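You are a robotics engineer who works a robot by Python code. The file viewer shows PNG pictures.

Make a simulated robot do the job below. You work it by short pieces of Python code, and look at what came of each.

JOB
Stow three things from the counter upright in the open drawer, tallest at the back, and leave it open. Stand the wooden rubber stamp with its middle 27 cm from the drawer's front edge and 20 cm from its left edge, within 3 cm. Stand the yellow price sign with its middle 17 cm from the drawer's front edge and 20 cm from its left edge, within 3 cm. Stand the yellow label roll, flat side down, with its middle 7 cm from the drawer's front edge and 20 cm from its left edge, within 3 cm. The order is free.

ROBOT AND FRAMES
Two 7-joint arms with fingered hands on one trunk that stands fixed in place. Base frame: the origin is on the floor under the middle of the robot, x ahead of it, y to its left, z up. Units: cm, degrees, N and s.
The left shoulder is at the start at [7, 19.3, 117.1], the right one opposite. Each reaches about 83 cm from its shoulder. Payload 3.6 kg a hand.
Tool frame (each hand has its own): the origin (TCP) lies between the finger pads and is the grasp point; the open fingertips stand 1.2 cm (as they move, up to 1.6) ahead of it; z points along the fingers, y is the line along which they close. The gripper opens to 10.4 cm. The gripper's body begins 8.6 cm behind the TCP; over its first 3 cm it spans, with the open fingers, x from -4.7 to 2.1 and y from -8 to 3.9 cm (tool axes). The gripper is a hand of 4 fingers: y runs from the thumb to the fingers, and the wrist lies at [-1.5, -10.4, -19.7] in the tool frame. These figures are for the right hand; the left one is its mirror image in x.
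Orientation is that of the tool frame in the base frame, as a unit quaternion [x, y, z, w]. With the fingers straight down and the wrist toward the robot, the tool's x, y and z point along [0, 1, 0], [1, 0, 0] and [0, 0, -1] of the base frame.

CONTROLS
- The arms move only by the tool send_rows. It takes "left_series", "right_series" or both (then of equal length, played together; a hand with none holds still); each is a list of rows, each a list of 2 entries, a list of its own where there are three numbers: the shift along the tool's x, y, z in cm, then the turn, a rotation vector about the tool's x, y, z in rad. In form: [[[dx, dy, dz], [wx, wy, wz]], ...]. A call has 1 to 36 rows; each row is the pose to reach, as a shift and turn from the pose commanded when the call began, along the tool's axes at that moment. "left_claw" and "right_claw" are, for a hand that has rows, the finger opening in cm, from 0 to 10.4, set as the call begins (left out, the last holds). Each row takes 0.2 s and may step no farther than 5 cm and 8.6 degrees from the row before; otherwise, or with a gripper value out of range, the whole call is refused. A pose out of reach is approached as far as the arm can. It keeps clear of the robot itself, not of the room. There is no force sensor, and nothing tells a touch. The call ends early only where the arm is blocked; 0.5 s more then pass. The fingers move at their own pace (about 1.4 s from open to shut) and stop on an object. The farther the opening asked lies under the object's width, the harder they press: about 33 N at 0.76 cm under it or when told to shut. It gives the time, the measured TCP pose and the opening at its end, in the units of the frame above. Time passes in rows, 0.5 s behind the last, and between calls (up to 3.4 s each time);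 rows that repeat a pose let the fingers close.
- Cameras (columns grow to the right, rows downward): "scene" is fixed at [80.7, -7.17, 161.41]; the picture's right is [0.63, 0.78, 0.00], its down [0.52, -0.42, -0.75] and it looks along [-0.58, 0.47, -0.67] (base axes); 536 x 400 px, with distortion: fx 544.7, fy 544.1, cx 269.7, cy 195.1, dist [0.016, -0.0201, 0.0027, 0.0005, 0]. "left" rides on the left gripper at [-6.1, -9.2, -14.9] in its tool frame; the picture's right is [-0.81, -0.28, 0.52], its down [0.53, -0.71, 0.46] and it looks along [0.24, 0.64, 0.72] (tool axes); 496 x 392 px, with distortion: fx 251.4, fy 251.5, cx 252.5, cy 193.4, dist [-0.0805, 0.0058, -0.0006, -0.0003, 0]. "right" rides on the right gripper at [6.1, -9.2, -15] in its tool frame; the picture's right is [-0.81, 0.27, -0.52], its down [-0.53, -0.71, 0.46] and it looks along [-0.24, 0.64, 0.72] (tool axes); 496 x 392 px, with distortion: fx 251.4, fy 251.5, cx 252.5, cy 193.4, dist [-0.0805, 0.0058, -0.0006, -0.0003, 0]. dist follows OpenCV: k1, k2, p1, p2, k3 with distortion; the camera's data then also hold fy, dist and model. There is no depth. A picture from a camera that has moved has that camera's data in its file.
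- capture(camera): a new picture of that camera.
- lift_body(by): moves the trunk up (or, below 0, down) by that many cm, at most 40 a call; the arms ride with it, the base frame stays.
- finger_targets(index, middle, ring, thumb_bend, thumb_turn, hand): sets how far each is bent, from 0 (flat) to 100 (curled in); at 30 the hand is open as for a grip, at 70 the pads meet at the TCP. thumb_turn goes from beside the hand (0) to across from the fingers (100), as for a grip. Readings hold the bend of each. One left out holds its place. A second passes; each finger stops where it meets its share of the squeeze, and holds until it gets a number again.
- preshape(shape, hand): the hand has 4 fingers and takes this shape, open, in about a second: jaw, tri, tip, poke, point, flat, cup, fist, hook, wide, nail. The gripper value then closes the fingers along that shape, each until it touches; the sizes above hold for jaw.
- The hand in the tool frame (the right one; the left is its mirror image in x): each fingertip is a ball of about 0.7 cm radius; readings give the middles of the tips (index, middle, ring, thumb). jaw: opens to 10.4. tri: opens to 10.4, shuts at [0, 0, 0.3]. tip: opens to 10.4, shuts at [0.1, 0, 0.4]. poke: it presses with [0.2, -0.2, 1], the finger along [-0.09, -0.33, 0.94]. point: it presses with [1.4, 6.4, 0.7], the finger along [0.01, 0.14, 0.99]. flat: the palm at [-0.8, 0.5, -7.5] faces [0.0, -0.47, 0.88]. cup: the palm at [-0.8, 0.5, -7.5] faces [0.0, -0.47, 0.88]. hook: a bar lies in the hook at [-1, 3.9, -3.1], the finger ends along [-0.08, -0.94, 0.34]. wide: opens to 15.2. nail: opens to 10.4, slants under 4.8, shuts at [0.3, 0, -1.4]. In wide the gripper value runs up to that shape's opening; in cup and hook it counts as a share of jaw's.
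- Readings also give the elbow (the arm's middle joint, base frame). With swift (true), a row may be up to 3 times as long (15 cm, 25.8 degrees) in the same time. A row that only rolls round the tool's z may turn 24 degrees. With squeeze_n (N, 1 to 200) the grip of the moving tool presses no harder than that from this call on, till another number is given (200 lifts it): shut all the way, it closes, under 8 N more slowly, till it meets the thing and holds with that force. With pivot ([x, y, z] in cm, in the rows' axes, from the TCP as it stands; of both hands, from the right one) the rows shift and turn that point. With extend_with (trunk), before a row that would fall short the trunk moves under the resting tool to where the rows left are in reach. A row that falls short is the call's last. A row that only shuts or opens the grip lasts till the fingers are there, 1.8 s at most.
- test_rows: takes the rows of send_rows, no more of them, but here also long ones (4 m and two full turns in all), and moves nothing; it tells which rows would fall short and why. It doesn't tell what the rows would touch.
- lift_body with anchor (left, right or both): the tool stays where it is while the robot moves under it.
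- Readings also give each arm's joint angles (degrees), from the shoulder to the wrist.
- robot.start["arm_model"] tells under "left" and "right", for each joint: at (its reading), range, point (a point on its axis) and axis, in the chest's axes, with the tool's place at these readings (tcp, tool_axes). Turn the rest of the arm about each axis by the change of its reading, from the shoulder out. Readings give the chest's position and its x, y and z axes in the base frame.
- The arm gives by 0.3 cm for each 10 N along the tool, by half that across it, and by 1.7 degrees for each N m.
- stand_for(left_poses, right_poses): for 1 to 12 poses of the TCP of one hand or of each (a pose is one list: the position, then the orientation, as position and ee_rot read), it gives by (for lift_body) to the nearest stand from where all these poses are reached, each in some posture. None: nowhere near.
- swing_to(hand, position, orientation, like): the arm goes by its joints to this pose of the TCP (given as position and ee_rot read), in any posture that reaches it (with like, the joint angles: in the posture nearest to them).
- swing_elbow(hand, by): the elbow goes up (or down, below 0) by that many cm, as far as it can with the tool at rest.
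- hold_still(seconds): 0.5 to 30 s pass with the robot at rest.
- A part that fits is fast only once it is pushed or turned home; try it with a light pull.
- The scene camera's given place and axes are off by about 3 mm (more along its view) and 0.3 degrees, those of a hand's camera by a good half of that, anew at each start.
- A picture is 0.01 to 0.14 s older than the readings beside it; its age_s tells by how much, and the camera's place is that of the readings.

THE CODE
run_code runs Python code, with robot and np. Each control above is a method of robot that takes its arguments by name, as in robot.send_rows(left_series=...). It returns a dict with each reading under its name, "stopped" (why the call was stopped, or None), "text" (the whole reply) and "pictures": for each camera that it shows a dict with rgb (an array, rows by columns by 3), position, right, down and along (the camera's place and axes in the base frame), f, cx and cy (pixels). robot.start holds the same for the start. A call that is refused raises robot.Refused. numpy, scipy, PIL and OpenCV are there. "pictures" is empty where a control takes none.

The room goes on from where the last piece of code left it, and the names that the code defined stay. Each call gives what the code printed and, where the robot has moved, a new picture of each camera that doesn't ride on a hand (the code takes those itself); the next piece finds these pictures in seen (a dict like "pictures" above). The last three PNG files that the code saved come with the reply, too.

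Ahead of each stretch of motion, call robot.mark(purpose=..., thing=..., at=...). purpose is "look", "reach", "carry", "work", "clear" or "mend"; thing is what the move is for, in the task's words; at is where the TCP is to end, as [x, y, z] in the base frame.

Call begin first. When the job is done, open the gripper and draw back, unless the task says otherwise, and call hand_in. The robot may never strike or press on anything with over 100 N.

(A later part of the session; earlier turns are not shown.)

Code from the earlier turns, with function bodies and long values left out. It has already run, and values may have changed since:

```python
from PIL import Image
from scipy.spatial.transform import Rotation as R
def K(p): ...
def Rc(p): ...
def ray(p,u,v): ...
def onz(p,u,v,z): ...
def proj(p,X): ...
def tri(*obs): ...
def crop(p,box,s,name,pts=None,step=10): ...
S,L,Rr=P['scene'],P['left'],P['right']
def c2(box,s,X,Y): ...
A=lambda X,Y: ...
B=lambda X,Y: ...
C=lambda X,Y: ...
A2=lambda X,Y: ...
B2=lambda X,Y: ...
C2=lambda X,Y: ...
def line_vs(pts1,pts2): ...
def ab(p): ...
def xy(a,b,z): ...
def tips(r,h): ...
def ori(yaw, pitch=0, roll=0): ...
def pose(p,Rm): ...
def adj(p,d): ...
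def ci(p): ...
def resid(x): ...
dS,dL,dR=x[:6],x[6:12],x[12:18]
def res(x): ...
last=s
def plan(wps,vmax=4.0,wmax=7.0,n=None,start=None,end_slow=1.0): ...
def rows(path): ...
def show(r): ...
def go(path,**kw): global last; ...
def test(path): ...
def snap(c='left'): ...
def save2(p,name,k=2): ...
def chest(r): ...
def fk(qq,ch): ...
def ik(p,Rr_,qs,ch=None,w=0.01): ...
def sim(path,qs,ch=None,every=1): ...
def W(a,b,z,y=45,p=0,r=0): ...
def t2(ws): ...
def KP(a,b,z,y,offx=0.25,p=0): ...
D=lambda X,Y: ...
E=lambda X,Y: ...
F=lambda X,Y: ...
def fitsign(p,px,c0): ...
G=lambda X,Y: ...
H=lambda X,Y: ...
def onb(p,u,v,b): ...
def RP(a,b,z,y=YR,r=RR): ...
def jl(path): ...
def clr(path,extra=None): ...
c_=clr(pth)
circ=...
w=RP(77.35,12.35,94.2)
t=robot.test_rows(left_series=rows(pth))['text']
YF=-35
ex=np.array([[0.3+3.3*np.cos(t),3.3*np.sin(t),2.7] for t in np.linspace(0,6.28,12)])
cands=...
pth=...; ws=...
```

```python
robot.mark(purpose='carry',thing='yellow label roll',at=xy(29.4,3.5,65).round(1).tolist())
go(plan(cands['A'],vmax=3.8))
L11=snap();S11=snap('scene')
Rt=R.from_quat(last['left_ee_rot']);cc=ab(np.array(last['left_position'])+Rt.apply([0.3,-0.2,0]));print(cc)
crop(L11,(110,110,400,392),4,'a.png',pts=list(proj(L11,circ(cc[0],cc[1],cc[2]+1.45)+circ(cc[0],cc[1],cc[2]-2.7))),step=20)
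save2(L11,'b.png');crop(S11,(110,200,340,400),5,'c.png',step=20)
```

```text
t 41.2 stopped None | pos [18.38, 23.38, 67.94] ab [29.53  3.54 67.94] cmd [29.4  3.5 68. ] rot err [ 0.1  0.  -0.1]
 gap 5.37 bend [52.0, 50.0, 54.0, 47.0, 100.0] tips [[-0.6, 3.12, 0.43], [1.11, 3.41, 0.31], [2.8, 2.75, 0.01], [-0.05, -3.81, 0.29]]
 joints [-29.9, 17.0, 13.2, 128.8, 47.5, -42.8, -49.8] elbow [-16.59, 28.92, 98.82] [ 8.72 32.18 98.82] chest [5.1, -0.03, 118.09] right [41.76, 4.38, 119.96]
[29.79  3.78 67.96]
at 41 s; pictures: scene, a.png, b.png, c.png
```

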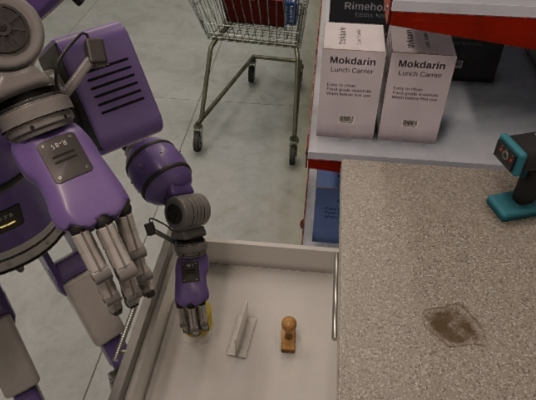

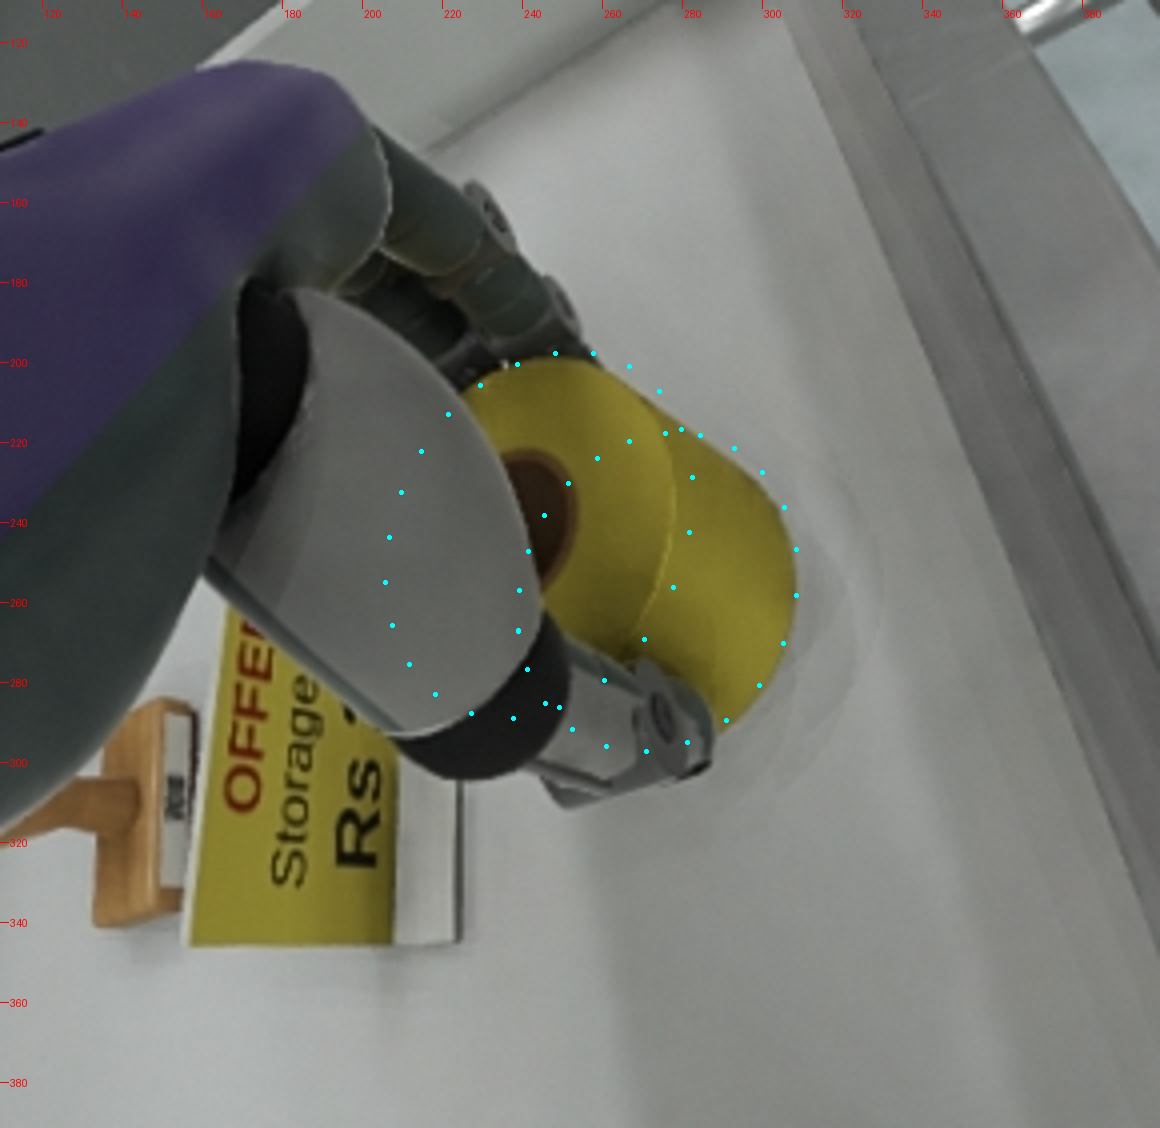

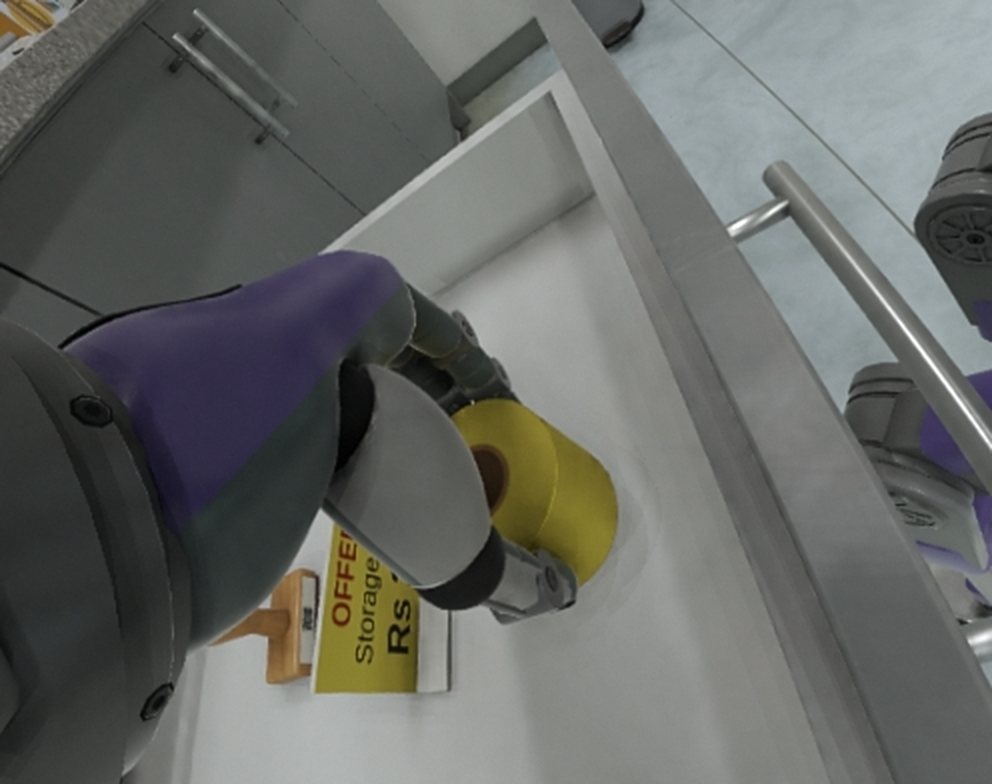

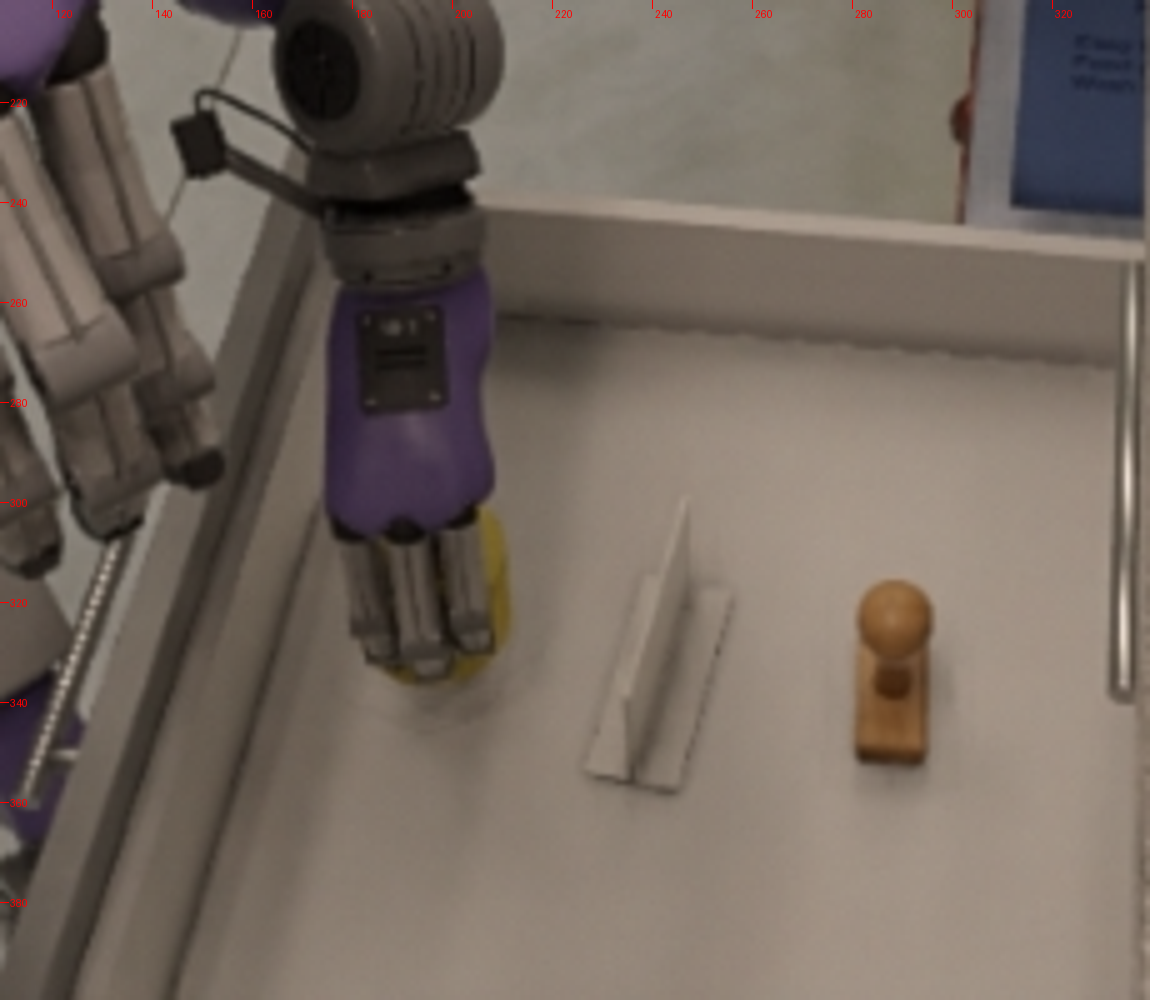

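```python
I_=lambda X,Y:(L11,X/2-.25,Y/2-.25)
R0=adj(Rr,dR)
t_=tri(I_(535,17),(R0,*C2(885,308)[1:]));print('panel top corner',ab(t_[0]),t_[1]);pz=t_[0][2]
t_=tri(I_(552,90),(R0,*C2(705,320)[1:]));print('inner wall corner',ab(t_[0]),t_[1])
print('panel edges',[ab(onz(*I_(*w),pz)) for w in [(700,345),(890,780),(745,250),(985,680)]],'cam',ab(L11['position']))
if L11['position'][2]-3.1-pz>3:
    w=W(29.3,3.4,64.95,YF,0,3)
    go(plan([w],vmax=1.4))
    L12=snap();S12=snap('scene')
    crop(L12,(110,110,400,392),4,'a.png',step=20);crop(S12,(110,200,340,400),5,'c.png',step=20)
```

```text
panel top corner [ 21.54 -21.03  71.28] [0.08, 0.08]
inner wall corner [ 22.83 -16.67  69.19] [0.3, 0.3]
panel edges [array([21.47,  3.77, 71.28]), array([21.45, 13.08, 71.28]), array([19.37,  1.63, 71.28]), array([19.51, 12.01, 71.28])] cam [21.06 11.39 82.64]
t 42.2 stopped None | pos [18.43, 23.32, 65.08] ab [29.52  3.46 65.08] cmd [29.3   3.4  64.95] rot err [ 0.1  0.  -0.1]
 gap 5.37 bend [52.0, 50.0, 54.0, 47.0, 100.0] tips [[-0.6, 3.12, 0.43], [1.11, 3.41, 0.31], [2.8, 2.75, 0.01], [-0.05, -3.81, 0.29]]
 joints [-27.3, 17.0, 10.5, 122.6, 48.2, -39.5, -52.7] elbow [-15.78, 28.74, 97.99] [ 9.16 31.48 97.99] chest [5.1, -0.03, 118.09] right [41.76, 4.39, 119.95]
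at 42 s; pictures: scene, a.png, c.png
```

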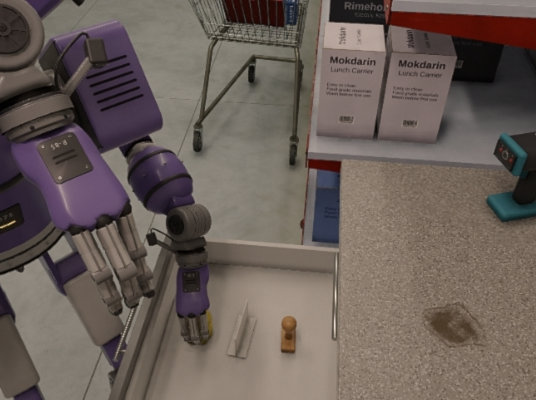

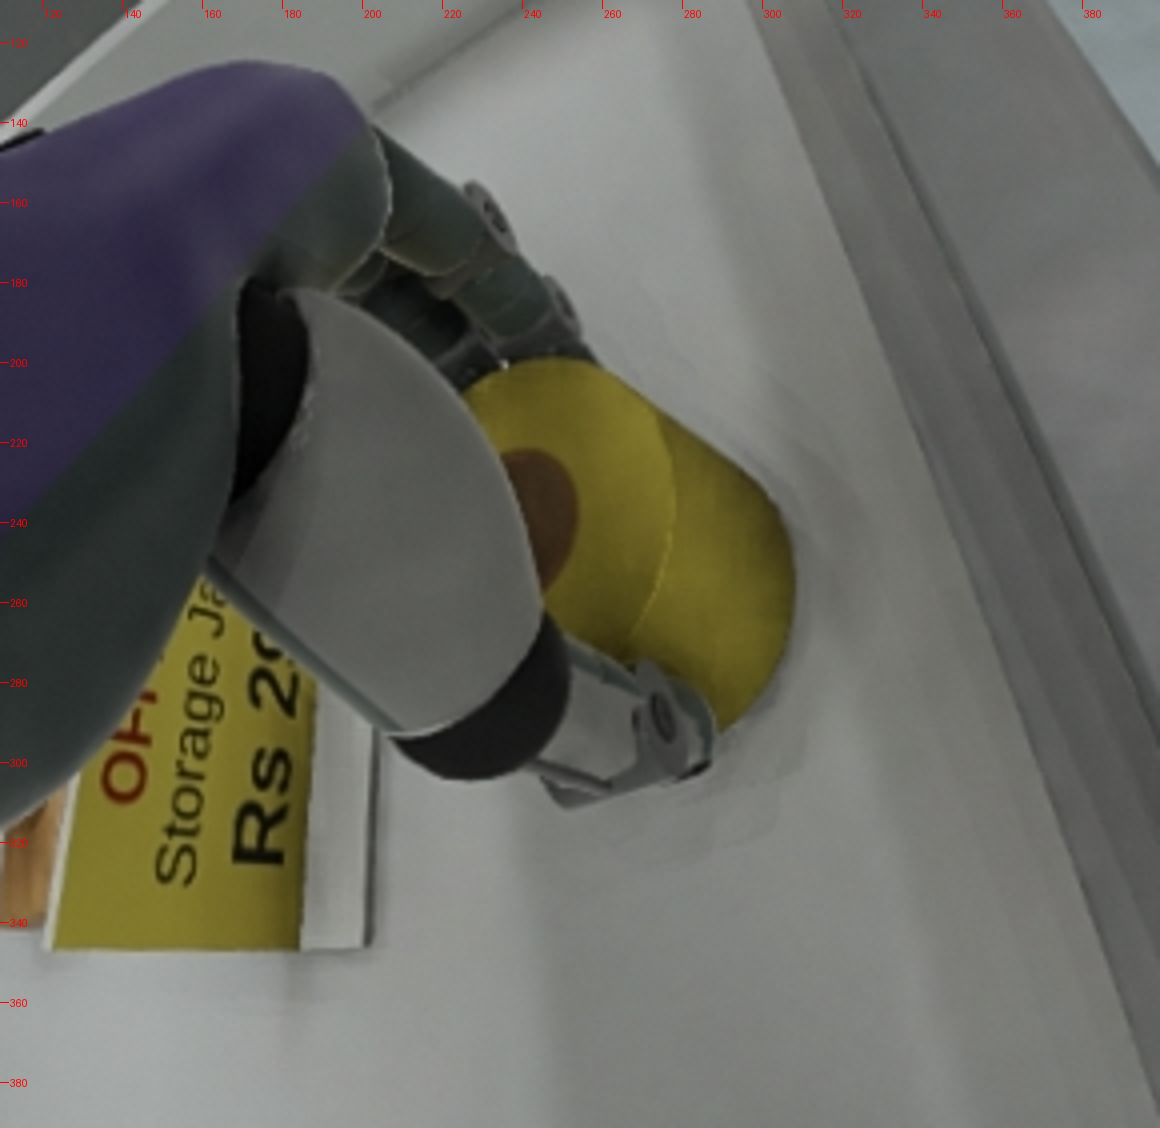

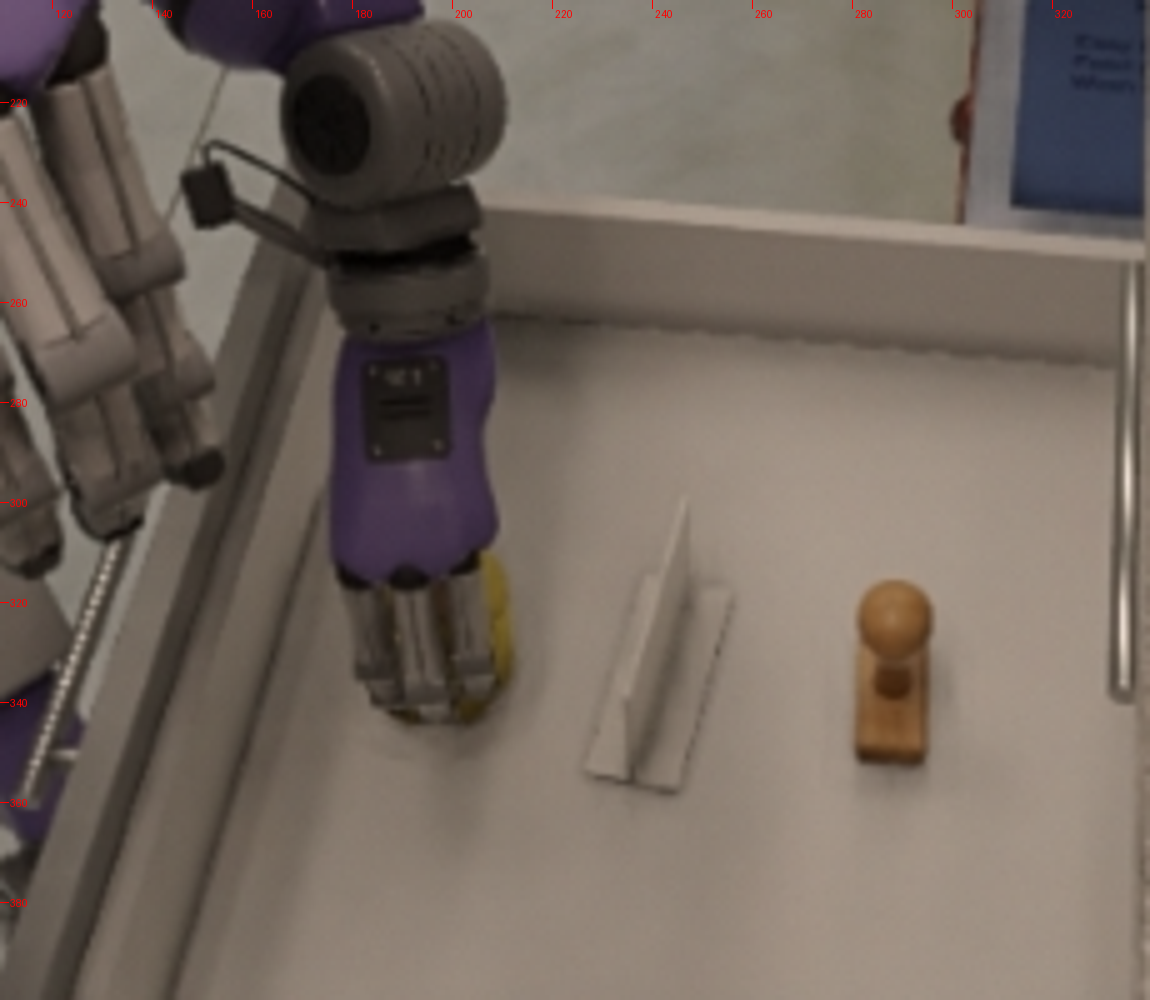

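```python
w=W(29.3,3.4,64.65,YF,0,3)
out=plan([W(29.3,3.4,71,YF,0,3),W(34,7,80,YF,0,1),W(40,14,90,YF,0,0)],vmax=3.8,start=w)
t=robot.test_rows(left_series=rows([w]+out))['text'];print(t)
go([w])
robot.mark(purpose='clear',thing='yellow label roll',at=xy(40,14,90).round(1).tolist())
go([w],left_claw=9.4)
L13=snap();crop(L13,(110,110,400,392),4,'a.png',step=20)
if t.startswith('every') and last['left_finger_gap']>8.5:
    go(out)
    L14=snap();S14=snap('scene')
    save2(L14,'b.png');crop(S14,(110,200,340,400),5,'c.png',step=20)
```

```text
every row is in reach
left fingertips at the last pose, as now bent (base frame): [[20.7, 36.0, 89.7], [21.8, 37.2, 89.7], [22.4, 38.9, 90.1], [15.3, 40.5, 89.7]]
t 42.9 stopped None | pos [18.46, 23.11, 64.81] ab [29.39  3.29 64.81] cmd [29.3   3.4  64.65] rot err [ 0.1  0.  -0.1]
 gap 5.37 bend [52.0, 50.0, 55.0, 47.0, 100.0] tips [[-0.6, 3.12, 0.43], [1.11, 3.41, 0.31], [2.73, 2.77, 0.05], [-0.05, -3.81, 0.29]]
 joints [-26.9, 16.9, 10.2, 122.2, 48.0, -39.2, -52.8] elbow [-15.46, 28.99, 97.79] [ 9.57 31.43 97.79] chest [5.07, -0.03, 118.09] right [41.73, 4.38, 119.96]
t 44.3 stopped None | pos [18.54, 23.15, 64.85] ab [29.48  3.26 64.85] cmd [29.3   3.4  64.65] rot err [ 0.1  0.  -0.1]
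 gap 9.53 bend [33.0, 34.0, 34.0, 33.0, 98.0] tips [[-0.67, 5.39, 0.29], [1.15, 5.44, 0.36], [2.83, 5.41, 0.06], [0.01, -5.49, 0.36]]
 joints [-26.8, 16.9, 10.2, 122.1, 48.0, -39.3, -52.8] elbow [-15.61, 28.82, 97.66] [ 9.34 31.42 97.66] chest [5.09, -0.03, 118.09] right [41.75, 4.38, 119.95]
t 46.8 stopped None | pos [18.37, 38.17, 90.2] ab [39.98 14.   90.2 ] cmd [40. 14. 90.] rot err [-0.1 -0.1  0.2]
 gap 9.53 bend [33.0, 34.0, 34.0, 33.0, 98.0] tips [[-0.67, 5.39, 0.29], [1.15, 5.44, 0.36], [2.83, 5.41, 0.06], [0.01, -5.49, 0.36]]
 joints [-47.7, 31.6, 71.3, 137.2, 101.4, -66.2, -50.3] elbow [-17.11, 37.58, 109.92] [ 14.47  38.67 109.92] chest [5.1, -0.02, 118.08] right [41.76, 4.39, 119.95]
at 47 s; pictures: scene, a.png, b.png, c.png
```

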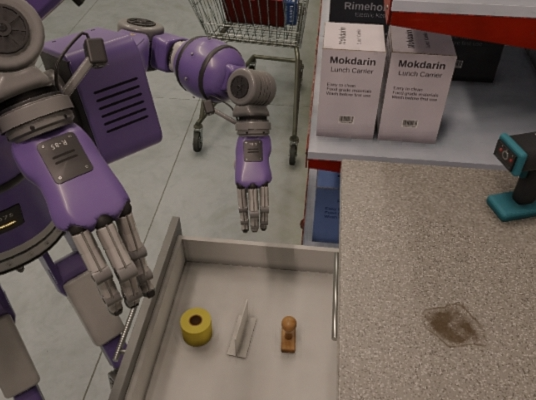

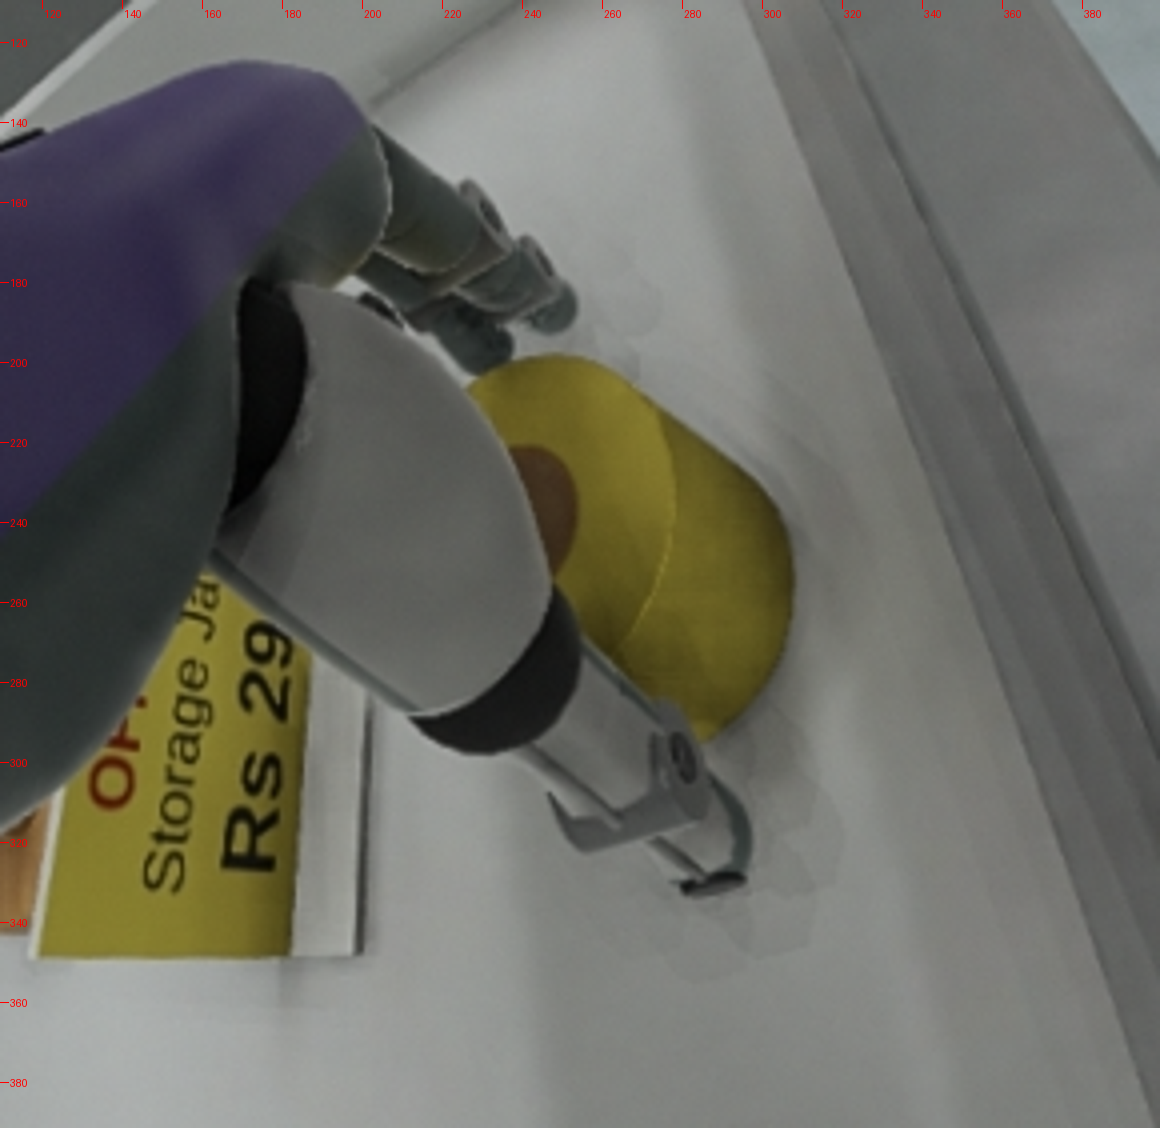

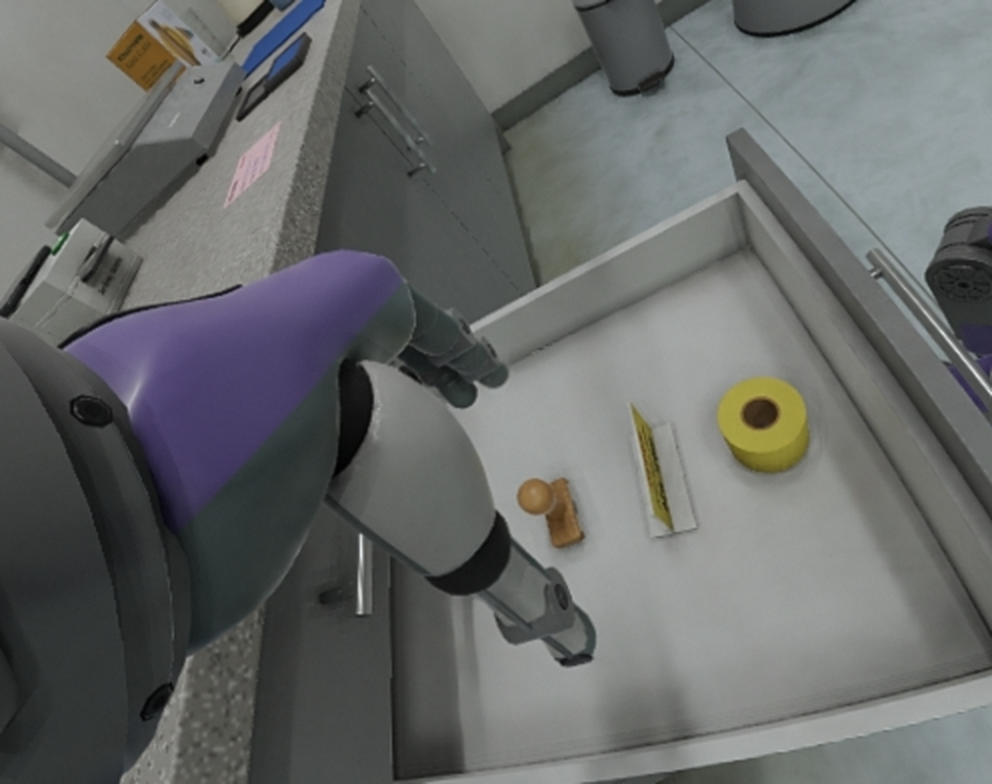

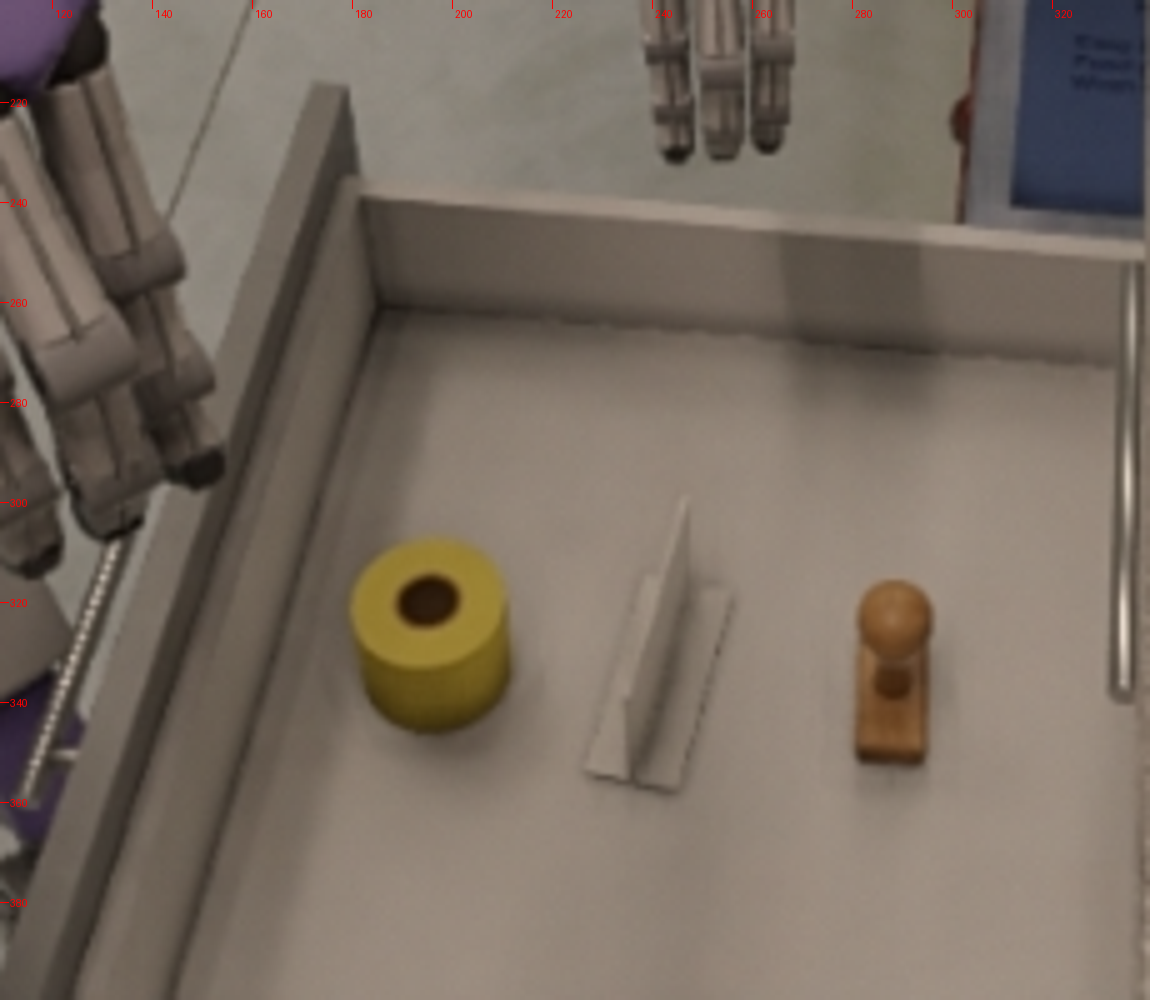

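```python
J_=lambda X,Y:(L14,X/2-.25,Y/2-.25)
N_=lambda X,Y:(S14,)+c2((110,200),5,X,Y)
fl=62.15
fr=np.mean([ab(onz(*w,fl))[0] for w in [J_(747,249),J_(990,655),N_(380,309),N_(175,995)]])
lf=np.mean([ab(onz(*w,fl))[1] for w in [J_(395,778),J_(985,668),N_(380,309),N_(1100,366)]])
print('front',fr,'left',lf)
roll=ab(tri(J_(760,412),N_(429,601))[0]);knob=ab(tri(J_(536,496),N_(895,618))[0])
sg=np.mean([ab(onz(*w,fl+.3)) for w in [J_(697,527),J_(651,537),J_(674,421),N_(585,769),N_(678,790),N_(735,590),N_(645,576)][3:]],0)
sg2=(ab(onz(*J_(651,537),fl+.3))+ab(onz(*J_(674,421),fl+.3)))/2
for n,p in [('stamp',knob),('sign',sg),('sign (hand cam)',sg2),('roll',roll)]: print(n,p,'from front %.1f, from left %.1f'%(p[0]-fr,lf-p[1]))
Image.fromarray(np.hstack([S['rgb'],S14['rgb']])).save('a.png')
```

```text
front 23.16 left 23.3
stamp [49.23  4.1  67.83] from front 26.1, from left 19.2
sign [39.7075  3.93   62.45  ] from front 16.5, from left 19.4
sign (hand cam) [38.955  4.12  62.45 ] from front 15.8, from left 19.2
roll [29.88  3.78 66.65] from front 6.7, from left 19.5
at 47 s; pictures: a.png
```

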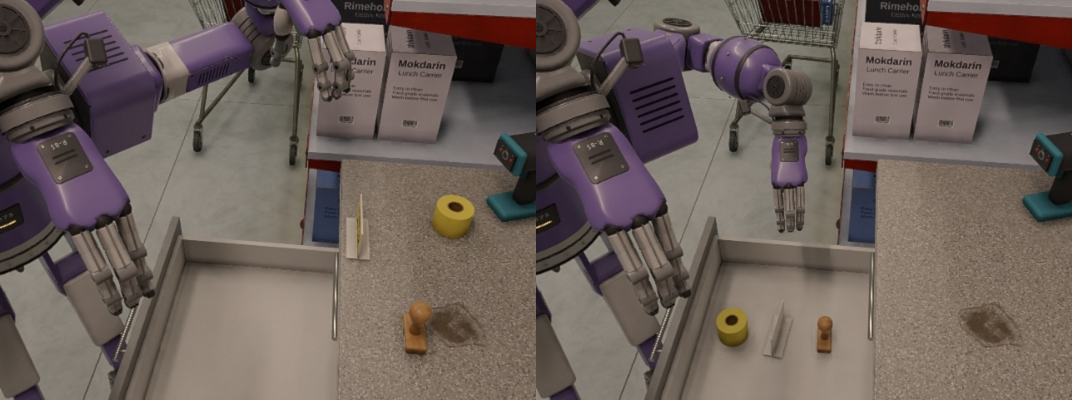

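Request:
hand_in()

```text
Handed in.
```

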